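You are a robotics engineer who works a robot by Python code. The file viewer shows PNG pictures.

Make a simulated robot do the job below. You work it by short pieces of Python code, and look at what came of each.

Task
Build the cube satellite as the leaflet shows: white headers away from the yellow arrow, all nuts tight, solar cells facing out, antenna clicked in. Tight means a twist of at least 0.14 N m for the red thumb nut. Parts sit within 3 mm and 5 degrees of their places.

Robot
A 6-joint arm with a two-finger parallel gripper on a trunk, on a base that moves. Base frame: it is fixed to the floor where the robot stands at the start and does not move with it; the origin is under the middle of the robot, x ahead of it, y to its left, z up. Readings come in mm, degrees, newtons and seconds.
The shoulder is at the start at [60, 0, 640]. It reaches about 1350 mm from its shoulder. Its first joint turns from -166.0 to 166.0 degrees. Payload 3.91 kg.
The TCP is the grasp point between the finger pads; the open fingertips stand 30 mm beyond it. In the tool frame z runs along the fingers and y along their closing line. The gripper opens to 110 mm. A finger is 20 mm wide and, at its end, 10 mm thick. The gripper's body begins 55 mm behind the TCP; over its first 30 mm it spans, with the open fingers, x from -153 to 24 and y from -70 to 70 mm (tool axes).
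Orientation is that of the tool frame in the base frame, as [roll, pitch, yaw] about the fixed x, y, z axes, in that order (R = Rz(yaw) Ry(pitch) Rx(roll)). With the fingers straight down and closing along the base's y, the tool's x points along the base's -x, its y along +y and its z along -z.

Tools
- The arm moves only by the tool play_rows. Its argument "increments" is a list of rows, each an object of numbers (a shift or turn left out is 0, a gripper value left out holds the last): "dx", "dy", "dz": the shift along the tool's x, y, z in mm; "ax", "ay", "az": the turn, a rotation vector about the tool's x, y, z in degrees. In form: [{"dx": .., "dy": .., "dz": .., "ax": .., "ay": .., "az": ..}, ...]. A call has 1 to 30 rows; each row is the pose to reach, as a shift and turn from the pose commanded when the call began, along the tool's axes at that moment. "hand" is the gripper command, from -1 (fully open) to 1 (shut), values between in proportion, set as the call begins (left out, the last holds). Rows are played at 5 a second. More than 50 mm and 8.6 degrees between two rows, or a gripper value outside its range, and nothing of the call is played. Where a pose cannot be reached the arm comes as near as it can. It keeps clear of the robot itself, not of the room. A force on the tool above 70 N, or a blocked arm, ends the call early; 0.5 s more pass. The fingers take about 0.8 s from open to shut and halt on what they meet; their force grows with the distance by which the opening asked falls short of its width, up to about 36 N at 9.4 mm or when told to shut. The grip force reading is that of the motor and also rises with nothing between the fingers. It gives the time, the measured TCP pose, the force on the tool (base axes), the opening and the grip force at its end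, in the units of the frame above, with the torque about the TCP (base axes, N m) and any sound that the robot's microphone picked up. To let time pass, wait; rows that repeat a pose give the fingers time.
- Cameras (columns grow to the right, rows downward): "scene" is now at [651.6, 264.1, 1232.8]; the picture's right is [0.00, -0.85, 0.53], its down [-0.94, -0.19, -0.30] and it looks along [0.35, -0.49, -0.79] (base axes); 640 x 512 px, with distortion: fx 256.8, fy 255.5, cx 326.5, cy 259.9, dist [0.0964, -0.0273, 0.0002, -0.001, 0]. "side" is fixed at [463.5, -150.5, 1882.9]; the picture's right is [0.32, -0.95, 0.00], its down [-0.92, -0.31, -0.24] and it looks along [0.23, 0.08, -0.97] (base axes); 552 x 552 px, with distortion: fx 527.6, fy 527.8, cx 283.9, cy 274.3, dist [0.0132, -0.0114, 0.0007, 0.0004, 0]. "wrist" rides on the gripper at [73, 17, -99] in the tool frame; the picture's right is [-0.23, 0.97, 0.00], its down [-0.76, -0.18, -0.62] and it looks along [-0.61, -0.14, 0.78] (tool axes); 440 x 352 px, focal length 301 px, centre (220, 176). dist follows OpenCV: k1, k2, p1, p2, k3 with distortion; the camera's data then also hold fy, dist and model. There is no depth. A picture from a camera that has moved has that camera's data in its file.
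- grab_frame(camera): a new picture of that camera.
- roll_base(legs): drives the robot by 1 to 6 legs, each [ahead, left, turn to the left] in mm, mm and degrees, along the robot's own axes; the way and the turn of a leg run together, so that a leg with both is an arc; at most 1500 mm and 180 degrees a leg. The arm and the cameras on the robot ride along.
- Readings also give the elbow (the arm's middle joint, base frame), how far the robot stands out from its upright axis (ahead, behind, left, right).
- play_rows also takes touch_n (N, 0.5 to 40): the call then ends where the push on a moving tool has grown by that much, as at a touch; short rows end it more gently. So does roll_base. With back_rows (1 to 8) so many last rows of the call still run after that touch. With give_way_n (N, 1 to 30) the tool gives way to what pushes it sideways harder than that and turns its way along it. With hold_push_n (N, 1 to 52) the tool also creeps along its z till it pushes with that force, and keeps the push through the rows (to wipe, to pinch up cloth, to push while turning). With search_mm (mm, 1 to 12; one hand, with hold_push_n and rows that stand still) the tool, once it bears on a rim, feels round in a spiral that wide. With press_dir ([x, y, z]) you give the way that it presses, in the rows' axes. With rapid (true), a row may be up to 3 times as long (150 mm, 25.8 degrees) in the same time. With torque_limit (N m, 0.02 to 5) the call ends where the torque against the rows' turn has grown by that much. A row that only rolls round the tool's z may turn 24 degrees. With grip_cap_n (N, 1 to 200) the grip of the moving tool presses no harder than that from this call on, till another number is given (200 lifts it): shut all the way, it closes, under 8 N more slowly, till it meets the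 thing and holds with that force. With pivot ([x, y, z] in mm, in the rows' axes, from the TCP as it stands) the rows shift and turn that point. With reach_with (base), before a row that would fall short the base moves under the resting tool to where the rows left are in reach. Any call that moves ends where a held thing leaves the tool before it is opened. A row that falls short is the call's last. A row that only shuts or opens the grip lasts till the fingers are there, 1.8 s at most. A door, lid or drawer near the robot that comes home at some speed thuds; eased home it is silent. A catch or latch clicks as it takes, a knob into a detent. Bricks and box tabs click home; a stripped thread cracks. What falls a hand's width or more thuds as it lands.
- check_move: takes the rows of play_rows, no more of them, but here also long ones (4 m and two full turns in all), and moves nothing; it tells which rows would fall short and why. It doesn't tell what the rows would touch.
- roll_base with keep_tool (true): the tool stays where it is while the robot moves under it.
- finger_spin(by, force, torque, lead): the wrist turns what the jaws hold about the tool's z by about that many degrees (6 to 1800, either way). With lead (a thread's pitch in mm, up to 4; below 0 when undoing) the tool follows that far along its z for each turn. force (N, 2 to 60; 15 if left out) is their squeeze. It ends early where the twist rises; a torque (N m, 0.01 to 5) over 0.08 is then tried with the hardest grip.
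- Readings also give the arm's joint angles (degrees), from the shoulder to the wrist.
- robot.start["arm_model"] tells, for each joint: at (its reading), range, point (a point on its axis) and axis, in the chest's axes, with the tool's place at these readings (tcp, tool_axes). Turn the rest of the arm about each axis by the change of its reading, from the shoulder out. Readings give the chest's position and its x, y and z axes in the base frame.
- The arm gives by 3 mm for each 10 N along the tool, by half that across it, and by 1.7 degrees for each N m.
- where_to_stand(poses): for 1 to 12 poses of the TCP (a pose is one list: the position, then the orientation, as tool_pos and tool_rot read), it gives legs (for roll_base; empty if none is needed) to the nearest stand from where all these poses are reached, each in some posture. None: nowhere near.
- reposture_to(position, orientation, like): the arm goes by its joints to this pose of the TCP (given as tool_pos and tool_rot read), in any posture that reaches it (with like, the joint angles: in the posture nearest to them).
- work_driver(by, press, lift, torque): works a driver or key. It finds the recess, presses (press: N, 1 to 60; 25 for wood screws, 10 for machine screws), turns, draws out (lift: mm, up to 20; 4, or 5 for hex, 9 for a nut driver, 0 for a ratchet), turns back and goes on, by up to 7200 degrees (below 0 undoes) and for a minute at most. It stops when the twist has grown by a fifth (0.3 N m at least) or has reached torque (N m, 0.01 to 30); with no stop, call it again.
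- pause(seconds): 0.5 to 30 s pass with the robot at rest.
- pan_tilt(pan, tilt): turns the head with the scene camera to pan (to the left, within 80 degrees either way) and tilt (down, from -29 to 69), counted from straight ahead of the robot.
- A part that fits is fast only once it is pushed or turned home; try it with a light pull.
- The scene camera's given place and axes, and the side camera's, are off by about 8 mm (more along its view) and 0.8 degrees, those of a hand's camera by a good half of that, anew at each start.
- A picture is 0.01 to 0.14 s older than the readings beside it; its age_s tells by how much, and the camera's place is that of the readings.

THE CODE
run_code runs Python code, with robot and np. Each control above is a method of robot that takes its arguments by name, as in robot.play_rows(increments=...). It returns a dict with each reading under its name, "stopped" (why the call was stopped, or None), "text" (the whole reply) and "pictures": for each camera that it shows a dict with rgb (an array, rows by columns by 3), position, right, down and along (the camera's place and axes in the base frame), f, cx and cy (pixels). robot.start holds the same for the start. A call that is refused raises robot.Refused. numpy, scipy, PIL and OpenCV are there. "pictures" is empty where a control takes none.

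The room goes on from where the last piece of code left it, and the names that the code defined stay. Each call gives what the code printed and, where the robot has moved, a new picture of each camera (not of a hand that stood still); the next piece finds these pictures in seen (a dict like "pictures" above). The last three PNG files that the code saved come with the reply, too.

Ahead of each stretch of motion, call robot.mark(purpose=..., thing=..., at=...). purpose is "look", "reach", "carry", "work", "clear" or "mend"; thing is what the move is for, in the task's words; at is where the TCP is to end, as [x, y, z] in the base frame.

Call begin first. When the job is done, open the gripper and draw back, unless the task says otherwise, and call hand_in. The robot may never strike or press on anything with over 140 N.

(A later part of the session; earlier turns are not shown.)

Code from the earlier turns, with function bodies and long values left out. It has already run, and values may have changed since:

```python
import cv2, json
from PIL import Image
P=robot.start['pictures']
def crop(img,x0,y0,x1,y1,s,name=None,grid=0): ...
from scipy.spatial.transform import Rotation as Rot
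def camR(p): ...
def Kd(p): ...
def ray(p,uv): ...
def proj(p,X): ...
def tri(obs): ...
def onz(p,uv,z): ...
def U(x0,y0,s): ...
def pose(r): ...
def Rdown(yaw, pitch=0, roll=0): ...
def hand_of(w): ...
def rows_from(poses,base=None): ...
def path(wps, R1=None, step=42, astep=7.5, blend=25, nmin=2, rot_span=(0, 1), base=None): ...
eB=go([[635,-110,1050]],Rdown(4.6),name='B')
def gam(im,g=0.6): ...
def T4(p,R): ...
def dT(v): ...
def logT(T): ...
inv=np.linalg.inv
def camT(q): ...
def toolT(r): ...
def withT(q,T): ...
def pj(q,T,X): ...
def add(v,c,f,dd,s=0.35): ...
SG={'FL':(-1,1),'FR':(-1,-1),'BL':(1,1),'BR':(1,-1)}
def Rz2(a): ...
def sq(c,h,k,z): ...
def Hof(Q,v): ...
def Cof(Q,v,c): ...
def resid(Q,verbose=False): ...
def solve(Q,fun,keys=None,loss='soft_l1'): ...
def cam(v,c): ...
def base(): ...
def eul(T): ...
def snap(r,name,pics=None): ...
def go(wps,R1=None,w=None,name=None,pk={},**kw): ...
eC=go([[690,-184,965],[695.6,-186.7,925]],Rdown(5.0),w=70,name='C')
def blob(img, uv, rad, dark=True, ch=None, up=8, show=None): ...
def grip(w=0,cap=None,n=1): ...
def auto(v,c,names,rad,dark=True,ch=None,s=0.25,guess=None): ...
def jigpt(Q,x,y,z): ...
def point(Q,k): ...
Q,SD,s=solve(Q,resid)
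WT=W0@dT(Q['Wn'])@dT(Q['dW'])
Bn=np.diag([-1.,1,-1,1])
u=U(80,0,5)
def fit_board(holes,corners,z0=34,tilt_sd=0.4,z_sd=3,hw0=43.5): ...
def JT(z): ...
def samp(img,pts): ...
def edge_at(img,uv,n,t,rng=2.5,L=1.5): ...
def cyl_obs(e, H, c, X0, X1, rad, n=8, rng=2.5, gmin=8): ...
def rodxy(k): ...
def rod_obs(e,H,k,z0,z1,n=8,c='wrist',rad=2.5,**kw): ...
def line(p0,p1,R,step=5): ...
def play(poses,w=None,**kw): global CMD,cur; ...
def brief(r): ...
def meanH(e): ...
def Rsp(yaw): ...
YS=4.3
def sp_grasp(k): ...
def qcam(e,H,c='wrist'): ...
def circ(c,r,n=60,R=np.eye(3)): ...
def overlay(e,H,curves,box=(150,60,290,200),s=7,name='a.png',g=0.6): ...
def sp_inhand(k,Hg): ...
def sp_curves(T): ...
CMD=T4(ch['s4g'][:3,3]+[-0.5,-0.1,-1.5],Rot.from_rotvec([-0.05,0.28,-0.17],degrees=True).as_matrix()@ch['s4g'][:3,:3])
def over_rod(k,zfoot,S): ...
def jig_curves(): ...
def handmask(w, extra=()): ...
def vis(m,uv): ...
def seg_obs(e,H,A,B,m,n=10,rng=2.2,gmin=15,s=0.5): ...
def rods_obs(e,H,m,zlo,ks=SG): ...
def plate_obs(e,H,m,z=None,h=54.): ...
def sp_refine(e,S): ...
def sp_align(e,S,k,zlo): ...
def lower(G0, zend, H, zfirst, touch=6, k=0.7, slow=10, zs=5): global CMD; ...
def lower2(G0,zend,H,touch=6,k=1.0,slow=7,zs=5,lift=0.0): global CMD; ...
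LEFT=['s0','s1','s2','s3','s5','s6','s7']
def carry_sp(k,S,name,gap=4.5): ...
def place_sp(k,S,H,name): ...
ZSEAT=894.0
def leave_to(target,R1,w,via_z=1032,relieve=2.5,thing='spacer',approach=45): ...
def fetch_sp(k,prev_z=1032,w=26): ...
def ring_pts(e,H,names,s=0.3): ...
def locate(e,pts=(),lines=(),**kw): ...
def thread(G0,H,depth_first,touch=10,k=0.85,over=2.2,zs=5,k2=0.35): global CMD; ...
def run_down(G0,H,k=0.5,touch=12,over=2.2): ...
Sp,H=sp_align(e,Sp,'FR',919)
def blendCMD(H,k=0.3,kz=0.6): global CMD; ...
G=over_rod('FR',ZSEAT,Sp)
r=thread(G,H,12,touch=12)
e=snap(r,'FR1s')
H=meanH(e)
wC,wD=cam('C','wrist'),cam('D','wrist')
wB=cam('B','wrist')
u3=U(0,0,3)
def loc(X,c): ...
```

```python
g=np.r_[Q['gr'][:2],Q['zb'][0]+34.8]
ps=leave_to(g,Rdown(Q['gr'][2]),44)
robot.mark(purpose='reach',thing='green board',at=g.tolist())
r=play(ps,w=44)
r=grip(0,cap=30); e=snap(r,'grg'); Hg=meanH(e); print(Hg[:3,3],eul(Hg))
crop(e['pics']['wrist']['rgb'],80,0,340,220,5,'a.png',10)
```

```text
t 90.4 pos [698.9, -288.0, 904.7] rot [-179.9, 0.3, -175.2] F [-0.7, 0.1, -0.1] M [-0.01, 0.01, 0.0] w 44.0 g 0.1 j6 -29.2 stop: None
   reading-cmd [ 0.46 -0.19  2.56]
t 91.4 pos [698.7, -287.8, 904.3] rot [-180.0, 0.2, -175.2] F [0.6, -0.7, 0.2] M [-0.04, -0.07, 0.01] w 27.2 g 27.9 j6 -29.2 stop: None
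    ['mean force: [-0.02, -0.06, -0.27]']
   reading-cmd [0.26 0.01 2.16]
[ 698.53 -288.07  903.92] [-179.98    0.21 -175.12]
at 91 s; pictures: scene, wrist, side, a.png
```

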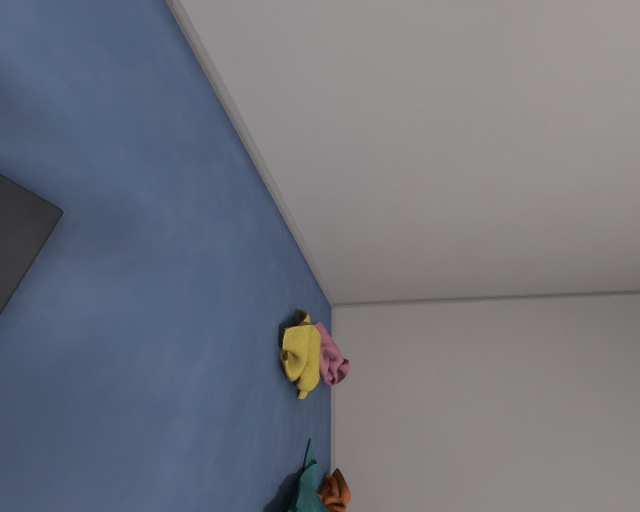

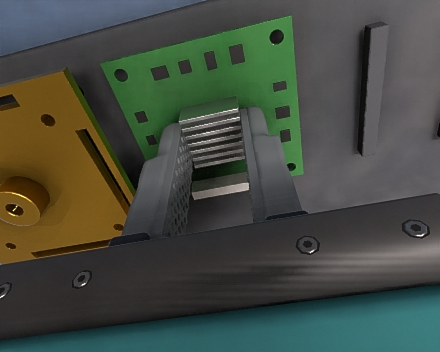

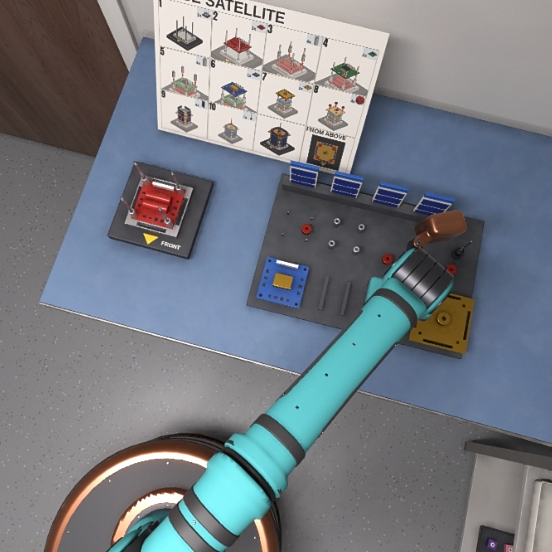

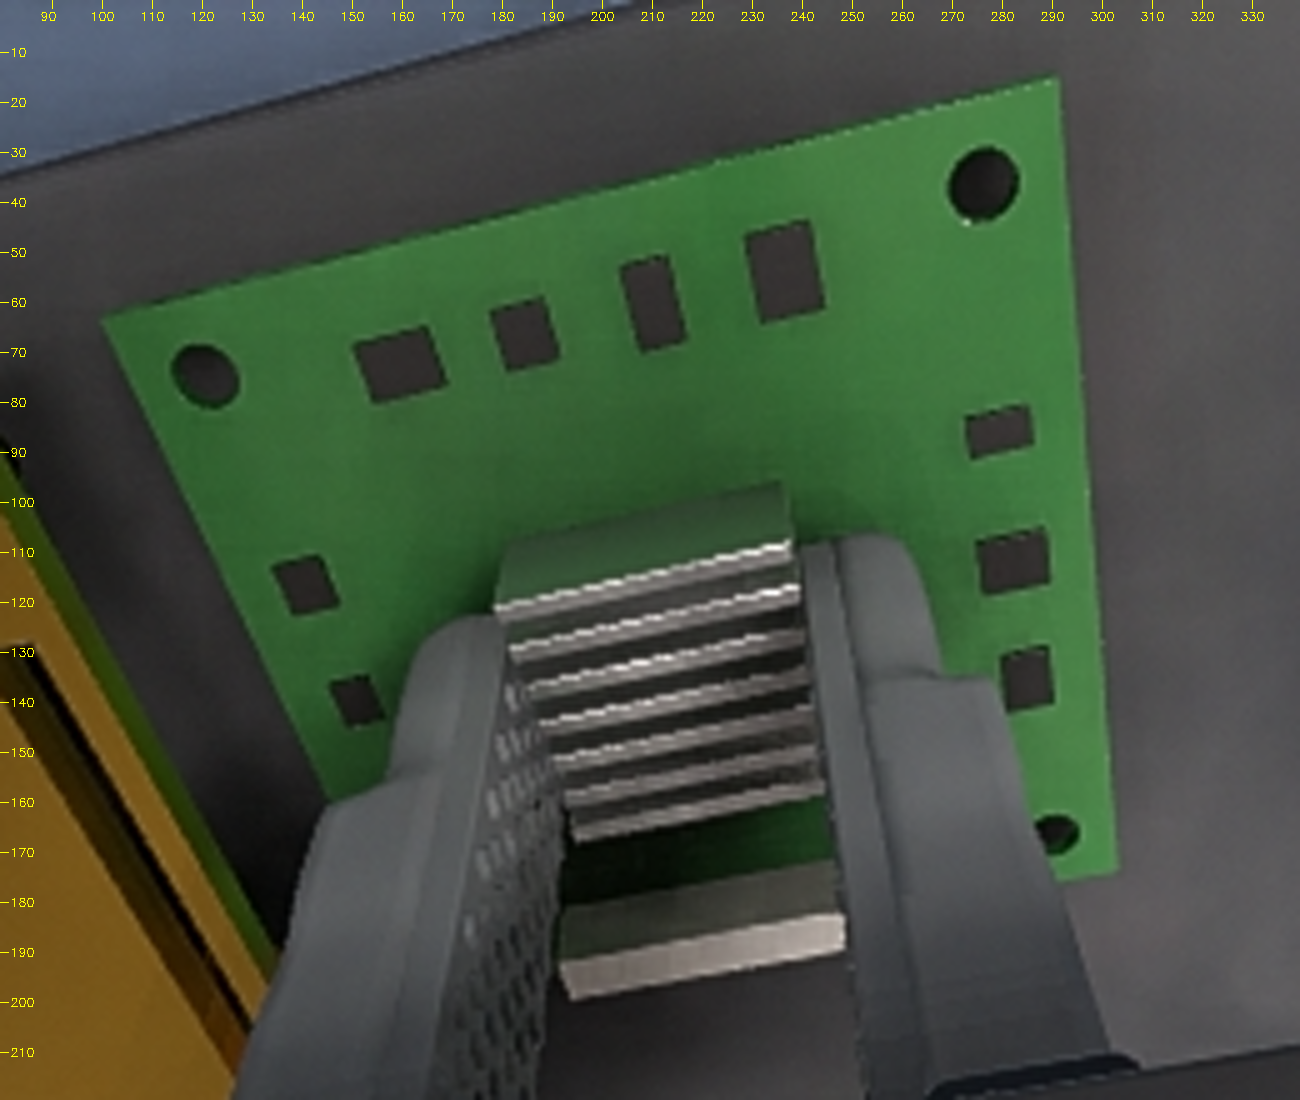

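```python
def board_inhand(e,ch,z0=35.5,extra={}):
    im=e['pics']['wrist']['rgb']; T=T4([0,0,z0],np.eye(3))@Bn; holes=dict(extra)
    for k in('FL','FR'):
        g=pj(P['wrist'],WT,(T@np.r_[np.array(SG[k])*36.,0,1])[:3]); b_=blob(im,g,14,True,ch); print(k,b_)
        if b_ is not None and 0.97<b_[2]<1.05: holes[k]=(b_[0],0.15)
    return holes
holes=board_inhand(e,[-0.5,1,-0.5],extra=dict(BL=(u(1055,834),0.5)))
Bg=fit_board(holes,dict(FL=(u(1058,77),.5),FR=(u(101,320),.5),BL=(u(1118,870),.5)),hw0=43)
print('z from pick',(inv(Hg)@np.r_[Q['gr'][:2],Q['zb'][0],1])[:3])
blendCMD(Hg,0.2)
def carry_board(B,thing,zseat,name,zhover=997):
    G=JT(zhover)@inv(B); g=G[:3,3]; p0,_=base()
    robot.mark(purpose='carry',thing=thing,at=(JT(zseat)@inv(B))[:3,3].tolist())
    return go([p0+[0,0,70],[0.5*(g[0]+p0[0]),min(40,p0[1]+220),g[2]+22],g+[0,0,20],g],G[:3,:3],name=name,pk=dict(blend=45))
ZG=894+25+2.8
e=carry_board(Bg,'green board',ZG,'grh')
def board_align(e,B,zlo,hw=43.,extra=()):
    H=meanH(e); m=handmask(e['r']['width'],[np.array([(B@[x,y,z,1])[:3] for x in(-hw,hw) for y in(-hw,hw) for z in(0,-3)])]+list(extra))
    for it in range(2): H=locate(e,(),rods_obs(e,H,m,zlo)+plate_obs(e,H,m))
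    print('part in jig frame',logT(inv(JT(989))@H@B)); return H
H=board_align(e,Bg,919)
print(board_inhand(e,[-0.5,1,-0.5]))
_=overlay(e,H,jig_curves(),(80,0,340,200),5,g=0.8)
```

```text
FL (array([276.13,  36.43]), array([12.78, 14.78]), np.float64(1.0155153408507531))
FR (array([120.96,  74.35]), array([10.21, 13.65]), np.float64(1.0184567754688334))
res [-0.73  0.32  0.14 -0.16 -0.16  0.49 -0.03 -0.32  0.72 -0.86 -0.09 -0.03  0.3   0.07 -0.74 -0.01] 
x [-0.36  0.01 -2.23  0.12  0.03 -0.07 42.97] sd [0.07 0.06 0.2  0.33 0.25 0.1  0.1 ]
z from pick [ 0.2   0.27 36.57]
t 95.9 pos [751.7, 203.5, 1032.1] rot [-179.7, -0.1, -176.0] F [0.9, -0.4, -0.3] M [-0.01, 0.01, -0.04] w 27.2 g 27.7 j6 12.6 stop: None
   reading-cmd [ 1.31  0.35 -1.13]
 rod FL 2 [0.7 1.3]
 rod FR 3 [-0.3 -0.4 -0.2]
 edge FR BR [ 0.1  0.  -0. ]
 edge BL FL [-1.]
locate: corr [ 0.41  0.33 -0.24  0.    0.01 -0.  ] sd [0.18 0.18 0.57 0.08 0.08 0.08] maxres 1.1
  H [ 750.25  203.41 1032.59] [-179.75   -0.06 -176.04] H-cmd [-0.15  0.26 -0.64]
 rod FL 3 [0.4 0.3 0.4]
 rod FR 2 [-0.1 -0.1]
 edge FR BR [-0.3 -0.3 -0.3]
locate: corr [ 0.56  0.44 -0.25  0.01  0.02 -0.  ] sd [0.19 0.16 0.58 0.08 0.08 0.08] maxres 0.5
  H [ 750.1  203.5 1032.6] [-179.75   -0.06 -176.03] H-cmd [-0.3   0.36 -0.63]
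part in jig frame [-0.33  0.29  7.37 -0.13  0.09  0.17]
FL (array([276.16,  36.36]), array([12.91, 15.05]), np.float64(1.0157425895708625))
FR (array([120.69,  74.41]), array([10.66, 14.23]), np.float64(1.0161536645818519))
{'FL': (array([276.16,  36.36]), 0.15), 'FR': (array([120.69,  74.41]), 0.15)}
at 96 s; pictures: scene, wrist, side, a.png
```

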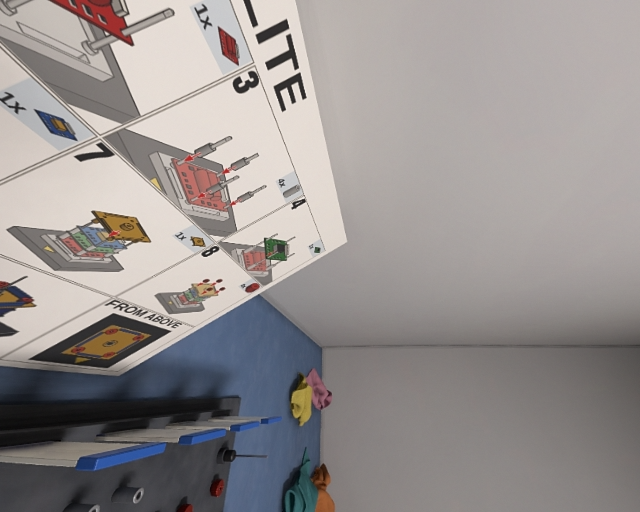

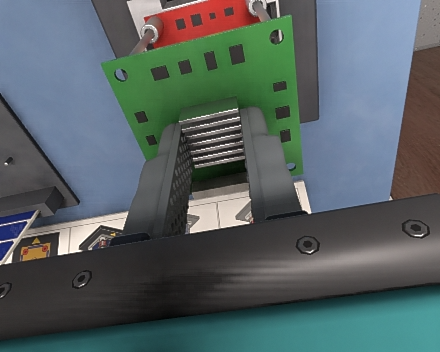

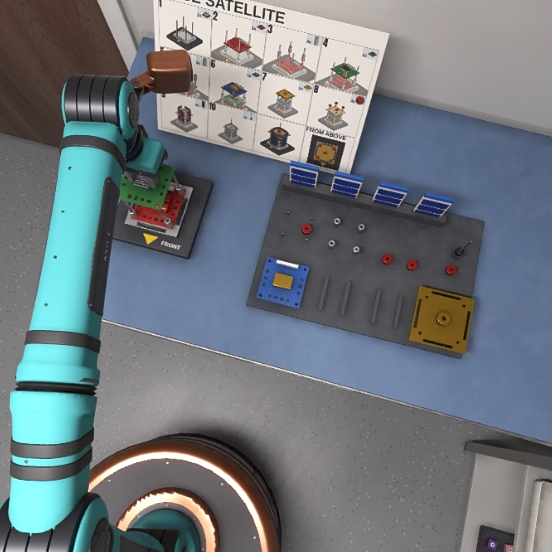

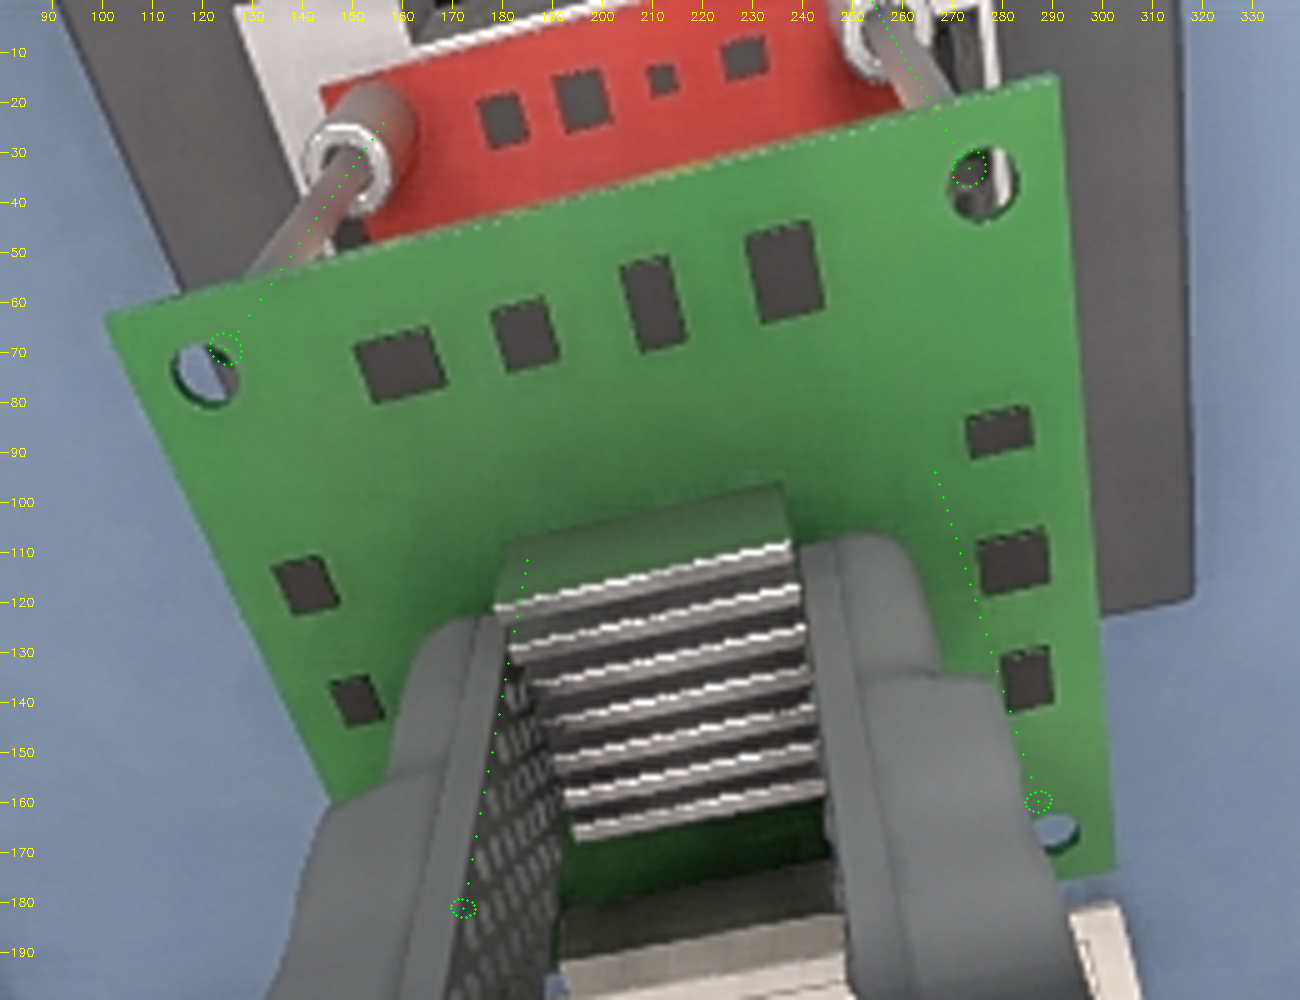

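```python
G=JT(ZG)@inv(Bg); r=thread(G,H,11,touch=12)
e=snap(r,'grs'); H=meanH(e); print(logT(inv(JT(ZG))@H@Bg))
```

```text
t 100.2 pos [750.2, 202.4, 957.6] rot [-179.8, 0.3, -176.1] F [0.3, 1.1, 4.4] M [0.04, -0.21, -0.07] w 27.2 g 27.4 j6 12.6 stop: None
   reading-cmd [-0.3  -0.62  1.46]
[-0.25 -0.57 -0.12 -0.06 -0.29  0.16]
at 100 s; pictures: scene, wrist, side
```

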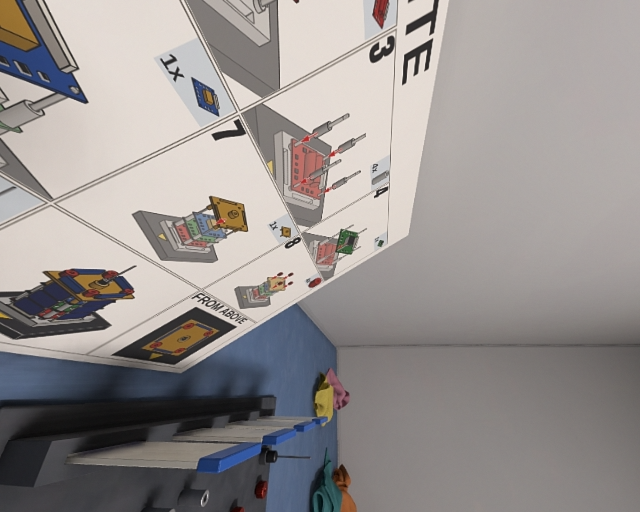

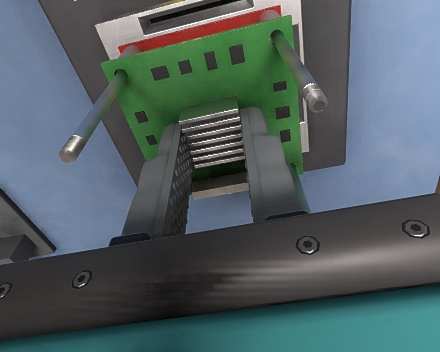

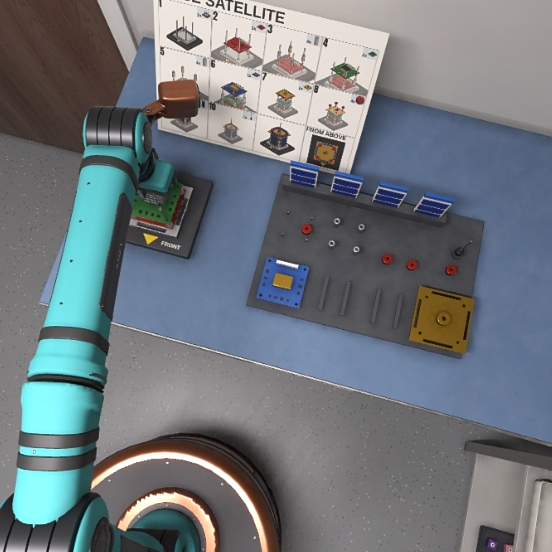

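```python
ZSEAT=921.7
def sp_grasp(k):
    R=Rsp(YS); return np.r_[Q[k],Q['zs'][0]-4.75-0.8]-R[:,2]*25.2
def fetch_sp(k,prev_z=1032,w=26):
    g=sp_grasp(k); ps=leave_to(g,Rsp(YS),w,prev_z)
    robot.mark(purpose='reach',thing='spacer',at=g.tolist())
    r=play(ps,w=w)
    if r['stopped']: raise RuntimeError('stopped')
    r=grip(0,cap=25); e=snap(r,k+'g'); LEFT.remove(k)
    if not 9.5<r['width']<12.5: raise RuntimeError('bad grip')
    Hg=meanH(e); Hg=locate(e,ring_pts(e,Hg,[j for j in LEFT if vis(handmask(11),pj(P['wrist'],Hg@WT,point(Q,j)))]))
    blendCMD(Hg,0.2); S=sp_inhand(k,Hg); S[0,3]-=0.4
    return e,Hg,S
e,Hg,Sp=fetch_sp('s6',w=36); print(Sp[:3,3])
e=carry_sp('BL',Sp,'BL2h')
Sp,H=sp_align(e,Sp,'BL',922)
_=overlay(e,H,sp_curves(H@Sp)+jig_curves(),(50,0,350,200),4.5,g=0.8)
```

```text
t 104.3 pos [784.2, -148.5, 903.6] rot [-179.9, 8.2, -175.8] F [-0.5, 0.8, 0.3] M [0.03, 0.04, 0.01] w 35.9 g 0.0 j6 -17.3 stop: None
   reading-cmd [-1.52 -0.42  1.4 ]
t 105.6 pos [784.4, -148.5, 903.5] rot [179.9, 8.1, -175.7] F [0.2, -1.2, 0.7] M [-0.02, -0.01, -0.02] w 10.9 g 23.1 j6 -17.3 stop: None
    ['mean force: [-0.13, -0.11, -0.19]']
   reading-cmd [-1.32 -0.42  1.3 ]
  s7 (array([0.16, 0.6 ]), 24, np.float64(-0.25))
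locate: corr [ 0.25 -0.01  0.15 -0.    0.    0.  ] sd [0.33 0.29 0.48 0.08 0.08 0.08] maxres 0.1
  H [ 784.28 -148.18  903.26] [ 179.95    8.04 -175.69] H-cmd [-1.44 -0.1   1.06]
pad contact in tool [-1.37 -0.03 25.66]
[ 1.06 -0.02 45.71]
t 109.7 pos [778.2, 242.3, 1036.7] rot [-180.0, 8.1, -175.7] F [-0.1, 0.5, -0.2] M [-0.01, 0.0, 0.02] w 10.9 g 23.8 j6 15.2 stop: None
   reading-cmd [-0.12  1.4  -2.61]
 bore (array([0.19, 0.06]), array([ 8.88, 14.07]), np.float64(0.97))
 in-hand shift [-0.06  0.08  0.01]
 rod BL 7 [0.3 0.6 0.5 0.5 0.7 0.9 1. ]
 rod BR 5 [-0.2  0.1  0.   0.1  0.1]
 tip BR [ 0.5 44.1]
locate: corr [ 0.37  0.49 -0.19  0.01  0.02  0.01] sd [0.23 0.16 0.39 0.08 0.08 0.08] maxres 0.9
  H [ 777.14  242.03 1037.37] [-179.92    7.99 -175.68] H-cmd [-1.18  1.13 -1.94]
 rod BL 7 [-0.3  0.  -0.1 -0.   0.1  0.3  0.3]
 rod BR 5 [-0.3 -0.  -0.1 -0.  -0. ]
 tip BR [-0.1 44. ]
locate: corr [ 0.4   0.51 -0.21  0.02  0.02  0.01] sd [0.23 0.16 0.39 0.08 0.08 0.08] maxres 0.9
  H [ 777.1   242.04 1037.39] [-179.92    7.99 -175.68] H-cmd [-1.21  1.15 -1.92]
foot - rod tip [-1.19  1.12  2.97]
at 110 s; pictures: scene, wrist, side, a.png
```

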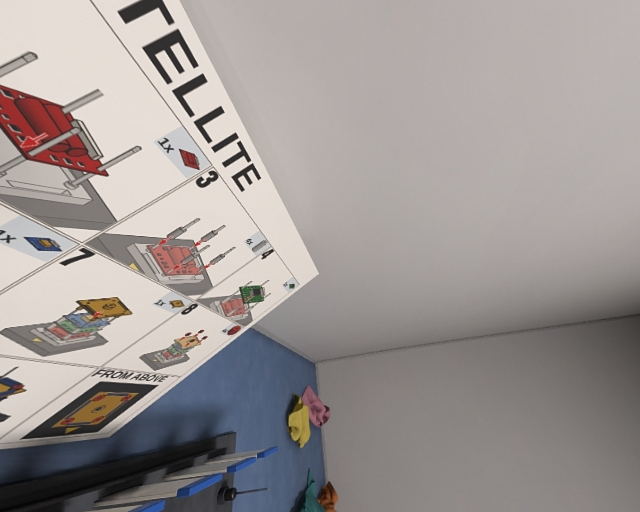

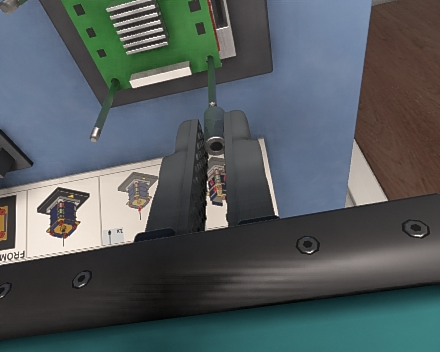

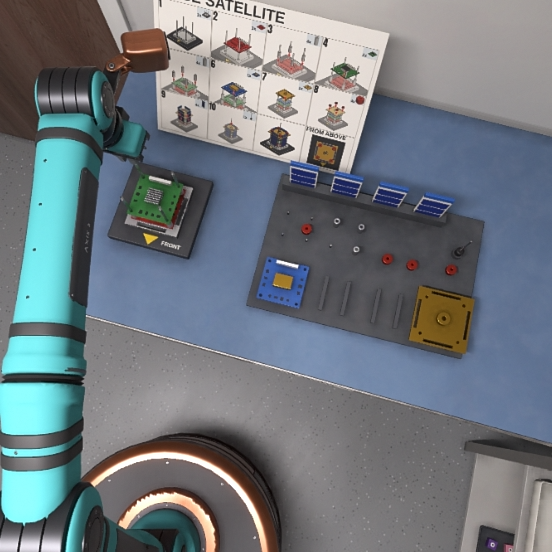

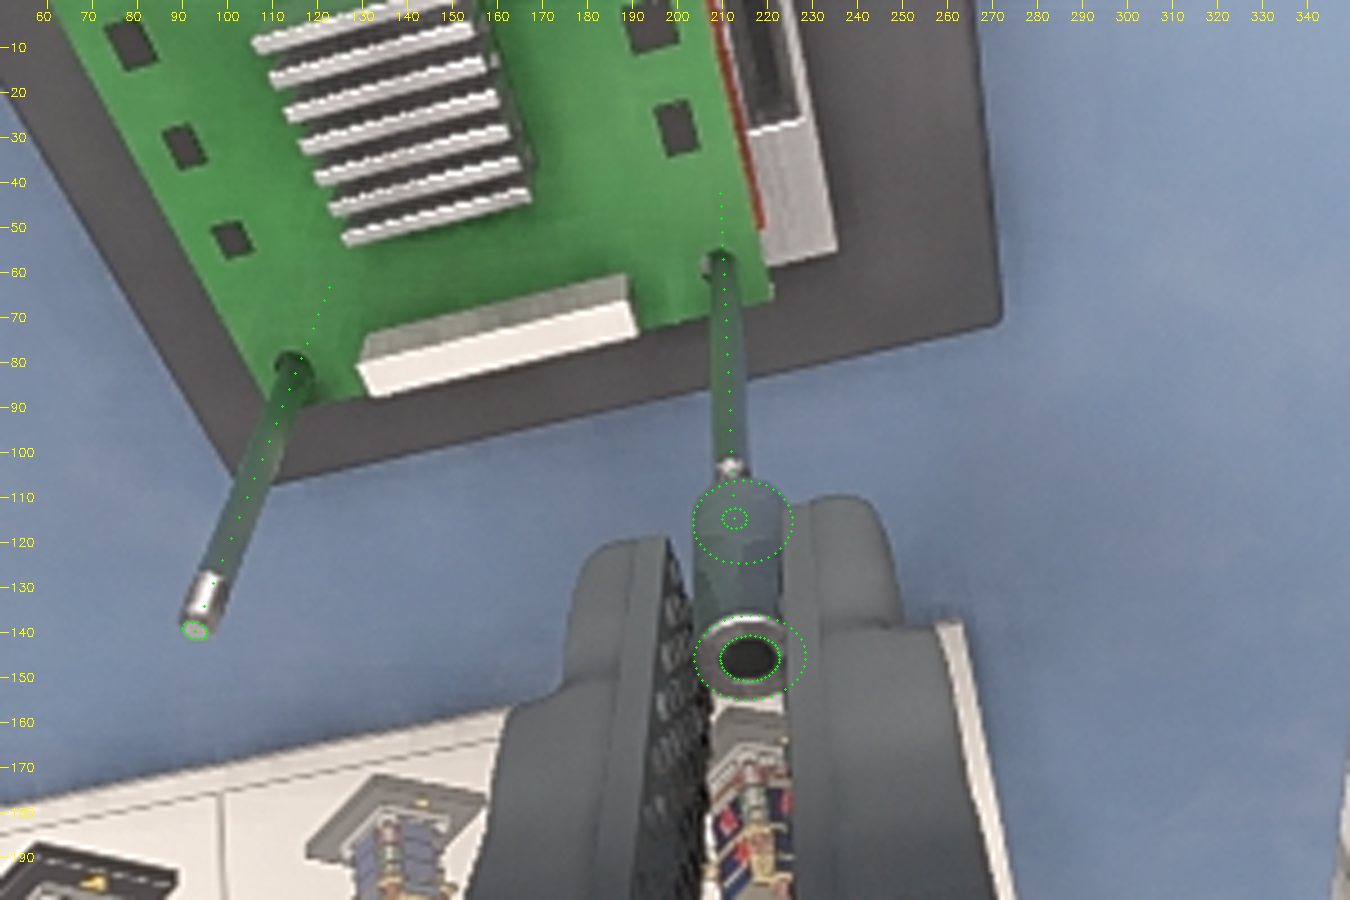

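```python
def place_sp(k,S,H,name):
    G=over_rod(k,ZSEAT,S); gap=(H@S)[2,3]-989.4; r=thread(G,H,gap+6,touch=12)
    e=snap(r,name); H=meanH(e); d=(H@S)[:3,3]-np.r_[rodxy(k),ZSEAT]; print('foot - seat',d); return e,H,d
e,H,d=place_sp('BL',Sp,H,'BL2s')
```

```text
t 113.7 pos [779.6, 241.2, 968.8] rot [-180.0, 8.1, -175.7] F [-0.5, 0.3, 7.6] M [0.0, 0.0, -0.01] w 10.9 g 23.8 j6 15.3 stop: None
   reading-cmd [0.91 0.79 2.93]
foot - seat [ 0.87 -0.06  1.48]
at 114 s; pictures: scene, wrist, side
```

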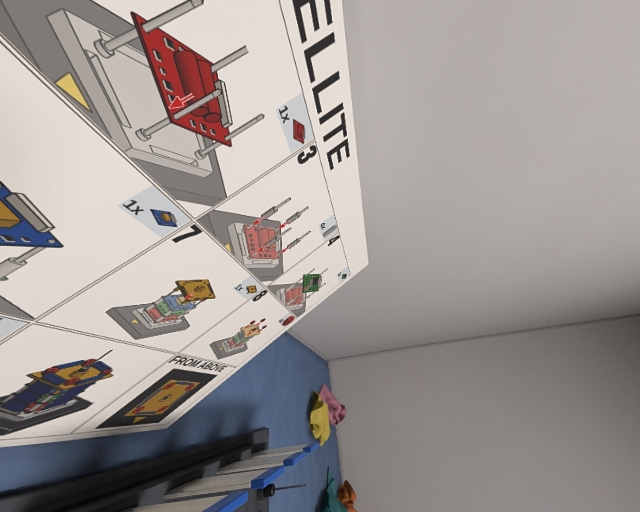

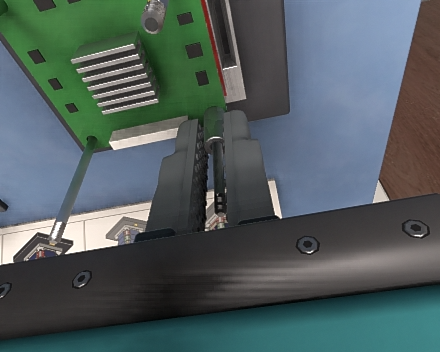

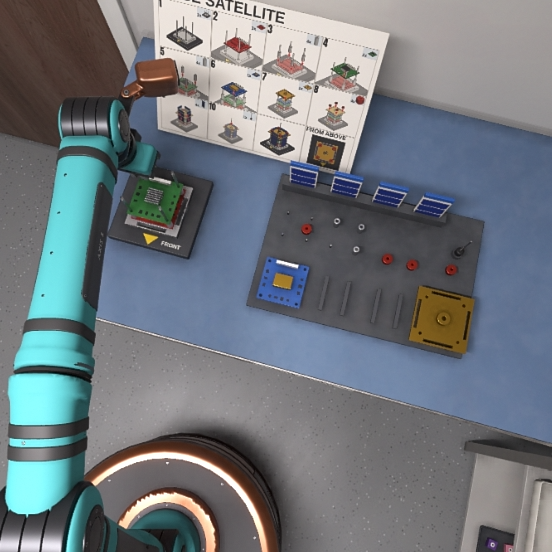

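```python
ZSEAT=922.2
def cycle(sk,k,tag,w=26):
    e,Hg,S=fetch_sp(sk,w=w)
    e=carry_sp(k,S,k+tag+'h',gap=5)
    S,H=sp_align(e,S,k,922 if k!='x' else 0)
    off=(H@S)[:3,3]-np.r_[rodxy(k),989]
    if np.linalg.norm(off[:2])>3.5 or off[2]<1.5: print('CHECK'); return e,H,S,None
    e,H,d=place_sp(k,S,H,k+tag+'s'); return e,H,S,d
e,H,Sp,d=cycle('s2','BR','2')
```

```text
t 118.2 pos [834.8, -143.1, 902.6] rot [-180.0, 8.0, -175.7] F [-0.6, 0.4, -0.8] M [-0.03, -0.01, 0.01] w 26.2 g 0.1 j6 -16.1 stop: None
   reading-cmd [1.3  0.74 0.4 ]
t 119.1 pos [835.0, -143.2, 902.9] rot [179.9, 7.9, -175.7] F [-0.2, -0.9, 0.0] M [0.01, 0.03, -0.01] w 11.2 g 22.7 j6 -16.1 stop: None
    ['mean force: [-0.25, 0.09, 0.33]']
   reading-cmd [1.5  0.64 0.7 ]
  s3 (array([0.45, 0.76]), 24, np.float64(-0.28))
  s7 (array([0.92, 0.82]), 24, np.float64(-0.19))
locate: corr [ 0.37 -0.16  0.1  -0.    0.01 -0.01] sd [0.16 0.23 0.38 0.08 0.08 0.08] maxres 0.4
  H [ 834.3  -144.17  902.75] [ 179.9     7.93 -175.69] H-cmd [ 0.8  -0.33  0.56]
pad contact in tool [ 0.7   0.34 24.85]
t 122.7 pos [782.8, 170.7, 1036.9] rot [179.9, 7.9, -175.7] F [0.2, 0.0, 0.2] M [-0.02, -0.01, -0.01] w 11.2 g 23.3 j6 9.4 stop: None
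   reading-cmd [-2.4   1.51 -2.41]
 bore (array([-0.28, -0.55]), array([ 9.  , 12.82]), np.float64(1.02))
 in-hand shift [ 0.37 -0.05 -0.05]
 rod BL 5 [ 0.9  0.4 -0.3  0.2  0.2]
 tip BL [-0.2 28. ]
 rod BR 7 [0.4 0.2 0.3 0.3 0.3 0.5 0.5]
locate: corr [-0.11  0.18  0.08 -0.02  0.01  0.  ] sd [0.2  0.13 0.38 0.08 0.08 0.08] maxres 1.8
  H [ 783.35  170.46 1037.45] [ 179.92    7.91 -175.66] H-cmd [-1.84  1.27 -1.85]
 rod BL 5 [ 0.5  0.2 -0.5 -0.1 -0.1]
 tip BL [ 0.1 28. ]
 rod BR 7 [ 0.1 -0.1 -0.  -0.1 -0.   0.1  0.1]
locate: corr [-0.1   0.18  0.09 -0.01  0.    0.  ] sd [0.2  0.13 0.38 0.08 0.08 0.08] maxres 1.5
  H [ 783.35  170.47 1037.44] [ 179.92    7.92 -175.66] H-cmd [-1.85  1.28 -1.87]
foot - rod tip [-2.23  1.18  3.53]
t 126.6 pos [786.9, 167.3, 966.0] rot [179.9, 7.9, -175.7] F [-1.8, 2.2, 5.2] M [0.03, -0.01, -0.01] w 11.2 g 22.9 j6 9.4 stop: None
   reading-cmd [ 0.69 -1.52  0.16]
foot - seat [ 0.47 -1.1   0.1 ]
at 127 s; pictures: scene, wrist, side
```

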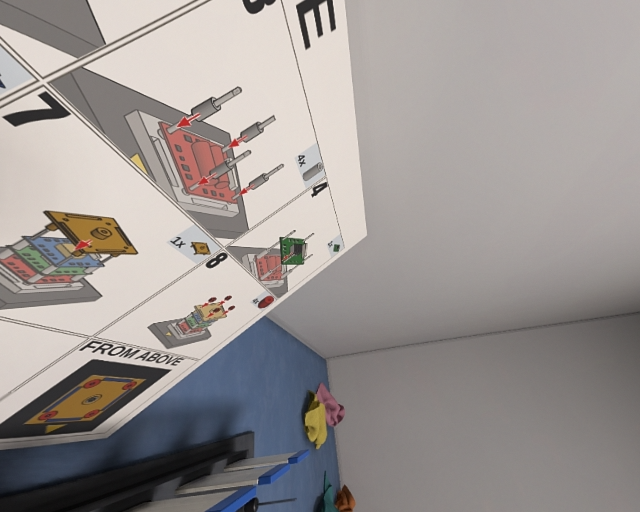

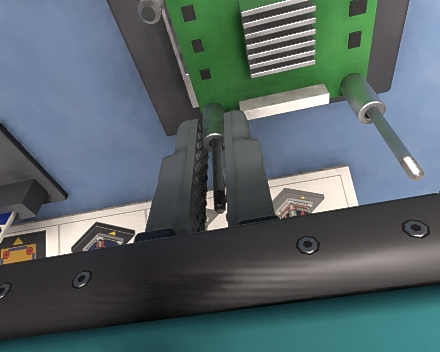

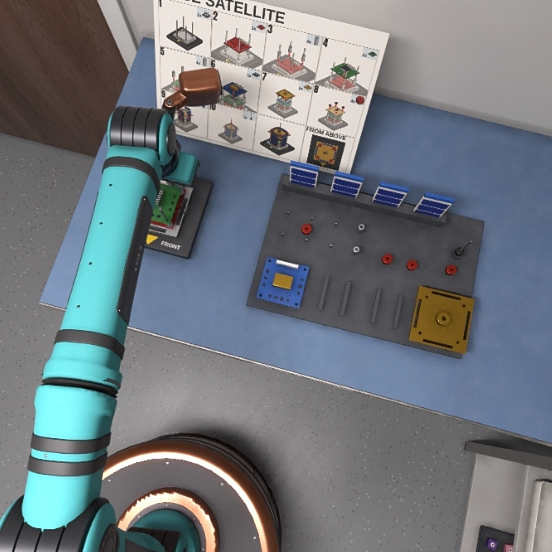

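```python
e,H,Sp,d=cycle('s7','FL','2')
```

```text
t 130.8 pos [790.6, -198.9, 903.1] rot [-179.8, 8.1, -175.6] F [0.0, 0.1, -0.7] M [0.02, 0.0, 0.01] w 26.0 g 0.1 j6 -21.2 stop: None
   reading-cmd [ 0.46 -1.07  0.9 ]
t 132.0 pos [790.4, -198.4, 903.0] rot [-179.9, 8.0, -175.6] F [0.0, 0.0, 0.3] M [0.01, -0.06, 0.02] w 11.0 g 22.7 j6 -21.2 stop: None
    ['mean force: [0.09, 0.21, 0.0]']
   reading-cmd [ 0.26 -0.57  0.8 ]
locate: readings only
pad contact in tool [ 0.16  0.64 24.93]
t 136.2 pos [707.7, 235.9, 1036.7] rot [-179.8, 8.0, -175.6] F [0.0, -0.8, -0.7] M [0.03, 0.0, 0.01] w 11.0 g 22.7 j6 16.6 stop: None
   reading-cmd [-0.42 -0.52 -2.61]
 bore (array([-0.62, -0.77]), array([ 9.28, 12.98]), np.float64(1.01))
 in-hand shift [ 0.54 -0.18 -0.07]
 rod FL 8 [ 0.4 -0.1  0.3  0.4  0.3  0.3 -0.   0.1]
 rod FR 5 [-0.2 -0.2 -0.5 -1.1 -0.3]
 tip FR [ 0.5 29.8]
locate: corr [ 0.5   0.18 -0.18 -0.02  0.    0.02] sd [0.24 0.16 0.39 0.08 0.08 0.08] maxres 2.1
  H [ 706.56  235.33 1037.24] [-179.83    7.96 -175.6 ] H-cmd [-1.56 -1.09 -2.06]
 rod FL 8 [-0.5 -0.3  0.2  0.2  0.1  0.1 -0.3 -0.1]
 rod FR 5 [ 0.2  0.1 -0.1  0.1  0.1]
 tip FR [-0.  29.7]
locate: corr [ 0.37  0.14 -0.   -0.    0.    0.01] sd [0.23 0.15 0.38 0.08 0.08 0.08] maxres 1.1
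  H [ 706.72  235.29 1037.09] [-179.81    7.95 -175.59] H-cmd [-1.4  -1.13 -2.22]
foot - rod tip [-1.92 -1.4   3.18]
t 138.3 pos [709.0, 236.5, 1022.8] rot [-179.9, 8.1, -175.5] F [-0.5, 1.2, -0.1] M [0.06, 0.02, 0.01] w 11.0 g 23.0 j6 16.7 stop: stopped in row 8: the force on the tool changed by as much as was asked; the commanded pose now lies on the row's line, as far along as the tool got
   CMD on line [ 709.75  237.52 1022.78]
foot - seat [ 0.83 -0.76 56.46]
at 138 s; pictures: scene, wrist, side
```

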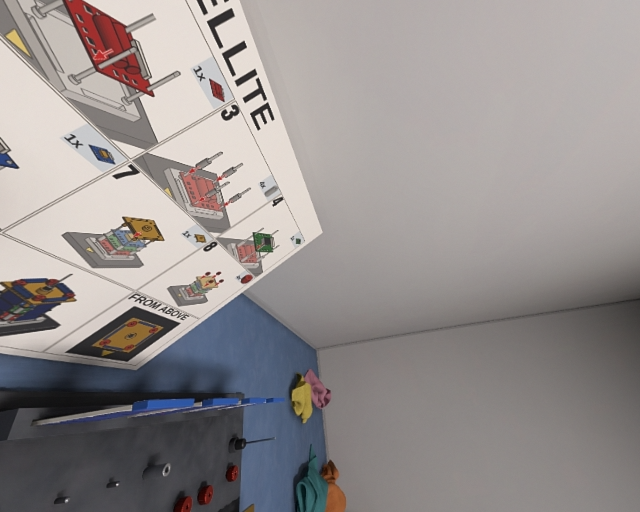

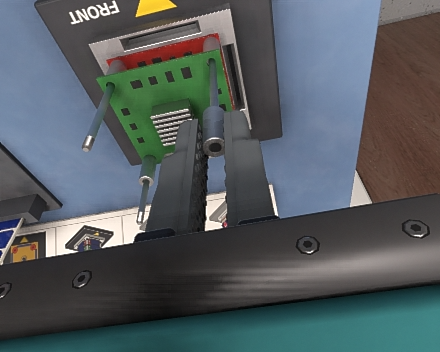

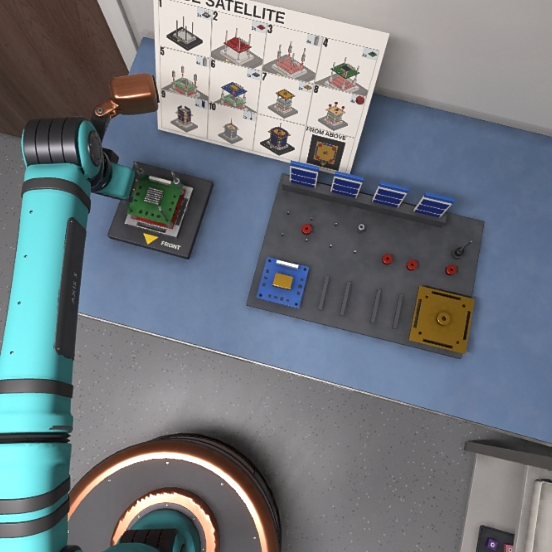

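```python
Sp2,H=sp_align(e,Sp,'FL',922)
off=(H@Sp2)[:3,3]-np.r_[rodxy('FL'),989]
if np.linalg.norm(Sp2[:3,3]-Sp[:3,3])<1.2 and np.linalg.norm(off[:2])<1.3 and off[2]<-4:
    Sp=Sp2; blendCMD(H,0,0.5); r=run_down(over_rod('FL',ZSEAT,Sp),H)
    e=snap(r,'FL2s'); H=meanH(e); print((H@Sp)[:3,3]-np.r_[rodxy('FL'),ZSEAT])
```

```text
bore (array([0.19, 3.67]), array([ 9.47, 13.18]), np.float64(1.02))
 in-hand shift [-2.25 -0.46  0.32]
 rod FL 5 [-0.6 -0.2 -0.2  0.  -0.2]
 rod FR 7 [-0.   0.3  0.2  0.1 -0.8  0.1  0.2]
 tip FR [-0.1 36.7]
locate: corr [-0.14 -0.13  0.1   0.01 -0.01 -0.01] sd [0.21 0.15 0.36 0.08 0.08 0.08] maxres 2.5
  H [ 709.55  235.72 1023.48] [-179.92    8.08 -175.55] H-cmd [ 0.15 -1.52  1.26]
 rod FL 5 [-0.4 -0.   0.   0.2  0. ]
 rod FR 7 [-0.   0.2  0.2  0.  -0.9  0.   0.1]
 tip FR [ 0.  36.8]
locate: corr [-0.15 -0.13  0.1   0.01 -0.01 -0.01] sd [0.21 0.15 0.36 0.08 0.08 0.08] maxres 2.4
  H [ 709.55  235.72 1023.48] [-179.92    8.08 -175.55] H-cmd [ 0.16 -1.52  1.26]
foot - rod tip [  3.31  -1.16 -10.41]
at 138 s; pictures: none, as the robot has not moved
```

```python
Sp3=Sp.copy(); Sp3[:3,3]+=Sp[:3,2]*3.3
a_=overlay(e,H,sp_curves(H@Sp3)+jig_curves(),(180,70,250,165),9,None,g=0.8)
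b_=crop(gam(e['pics']['wrist']['rgb'],0.8),180,70,250,165,9)
Image.fromarray(np.hstack([a_,b_])).save('a.png')
print((H@Sp3)[:3,3]-np.r_[rodxy('FL'),989])
```

```text
[ 1.   -0.88 -7.12]
at 138 s; pictures: a.png
```

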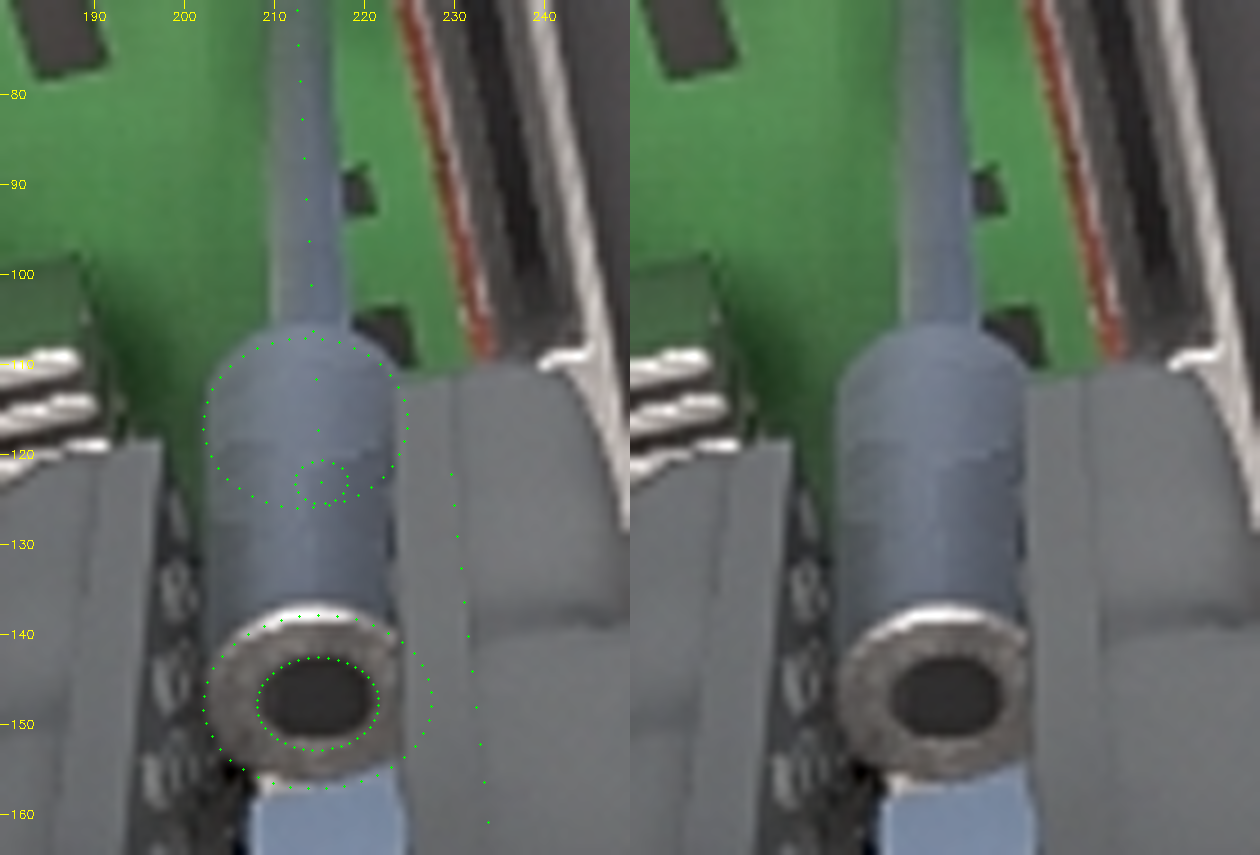

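```python
Sp[:3,3]+=Sp[:3,2]*2.3+np.array([0.0,-0.1,0])
blendCMD(H,0,0.5); r=run_down(over_rod('FL',ZSEAT,Sp),H,k=0.5)
e=snap(r,'FL2s'); H=meanH(e); print((H@Sp)[:3,3]-np.r_[rodxy('FL'),ZSEAT])
```

```text
t 142.0 pos [710.0, 237.9, 964.0] rot [-179.9, 8.1, -175.5] F [0.2, -1.1, 2.0] M [-0.06, 0.01, -0.01] w 11.0 g 22.3 j6 17.0 stop: None
   reading-cmd [1.44 0.4  1.39]
[ 1.79  0.02 -0.66]
at 142 s; pictures: scene, wrist, side
```

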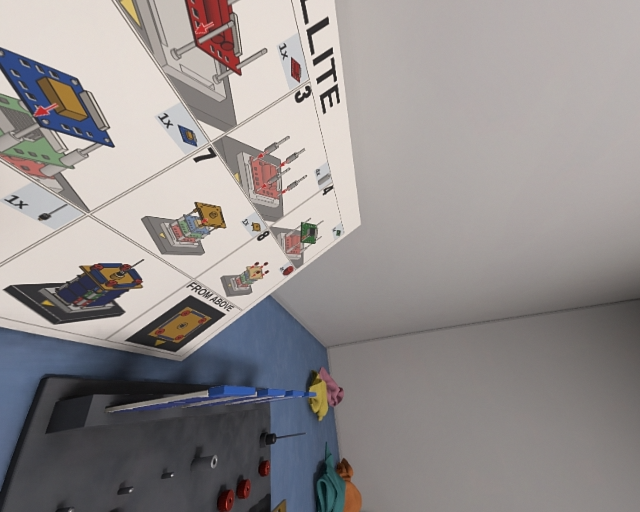

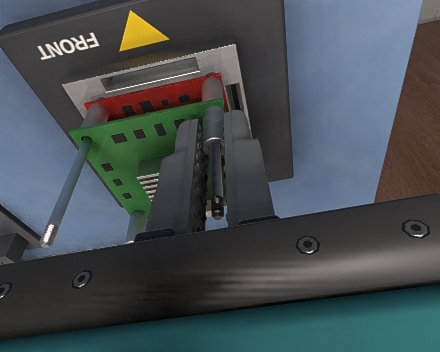

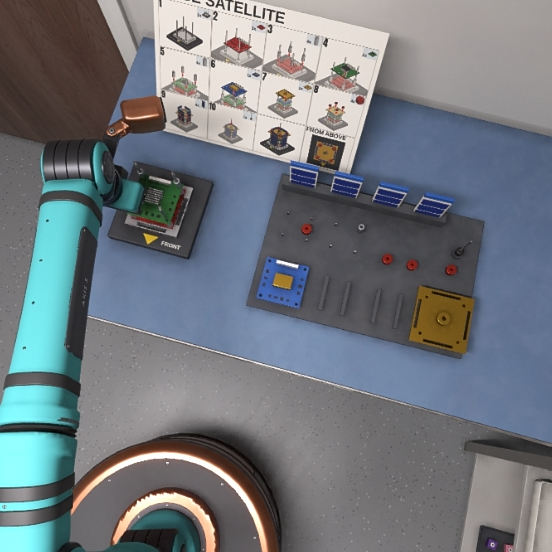

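```python
def thread(G0,H,depth_first,touch=10,k=(0.6,0.85),over=2.2,zs=5,k2=0.25):
    global CMD
    err=H[:3,3]-CMD[:3,3]; R=G0[:3,:3]; z0=CMD[2,3]
    xy=G0[:2,3]-np.array(k)*err[:2]; xy2=G0[:2,3]-k2*err[:2]; zend=G0[2,3]-0.4*err[2]-over
    ps=[(np.r_[xy,z0-0.5],R)]+line(np.r_[xy,z0-0.5],np.r_[xy,z0-depth_first],R,2.8)
    if z0-depth_first-zend>7: ps+=line(ps[-1][0],np.r_[xy2,zend+6],R,zs)
    ps+=line(ps[-1][0],np.r_[xy2,zend],R,3.1)
    assert len(ps)<=30,len(ps)
    r=play(ps,touch_n=touch)
    CMD[:3,3]+=0.2*err
    return r
e,H,Sp,d=cycle('s3','FR','2')
```

```text
t 146.7 pos [842.1, -194.0, 906.0] rot [-179.8, 8.1, -175.7] F [-0.7, -0.2, 0.6] M [0.0, -0.03, 0.01] w 25.8 g 0.0 j6 -19.7 stop: None
   reading-cmd [ 4.28 -0.46  3.8 ]
t 147.7 pos [842.1, -194.3, 906.4] rot [179.9, 7.9, -175.7] F [-1.3, 0.1, 1.8] M [0.02, 0.02, 0.02] w 10.9 g 23.5 j6 -19.8 stop: None
    ['mean force: [-0.27, 0.08, 0.46]']
   reading-cmd [ 4.28 -0.76  4.2 ]
locate: readings only
pad contact in tool [ 4.29  0.89 28.17]
t 151.6 pos [716.0, 165.0, 1041.0] rot [180.0, 7.9, -175.7] F [-0.5, 0.6, 0.4] M [0.03, -0.01, 0.03] w 10.9 g 22.5 j6 10.3 stop: None
   reading-cmd [-0.44  0.25 -2.09]
 bore (array([-0.13,  0.38]), array([ 9.32, 13.6 ]), np.float64(1.01))
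 in-hand shift [-0.2  -0.12  0.03]
 rod FL 4 [0.3 0.6 0.6 0.6]
 tip FL [ 0.1 98.4]
 rod FR 6 [ 0.1  0.3  0.5  0.2  0.7 -0. ]
 rod BL 5 [-0.1  0.4  0.3  0.4  0.5]
 tip BL [-0.1 51.9]
locate: corr [ 0.14  0.23 -0.02  0.01 -0.    0.  ] sd [0.2  0.14 0.33 0.08 0.08 0.07] maxres 1.3
  H [ 715.93  164.93 1040.98] [-180.      7.91 -175.65] H-cmd [-0.5   0.19 -2.11]
 rod FL 4 [-0.1  0.1  0.1  0. ]
 tip FL [ 0.1 88.2]
 rod FR 6 [-0.2  0.1  0.3 -0.1  0.4 -0.3]
 rod BL 5 [-0.4  0.1  0.   0.1  0.1]
 tip BL [-0.1 45.9]
locate: corr [ 0.14  0.23  0.    0.   -0.01  0.  ] sd [0.2  0.14 0.33 0.08 0.08 0.07] maxres 1.2
  H [ 715.93  164.93 1040.96] [-180.      7.91 -175.65] H-cmd [-0.51  0.19 -2.13]
foot - rod tip [-0.31 -0.01  3.27]
t 155.5 pos [717.1, 164.4, 971.5] rot [180.0, 8.0, -175.7] F [1.0, 2.0, 3.7] M [0.0, -0.03, -0.01] w 10.9 g 23.0 j6 10.5 stop: None
   reading-cmd [ 0.75 -0.4   1.96]
foot - seat [ 0.73 -1.14 -0.32]
at 155 s; pictures: scene, wrist, side
```

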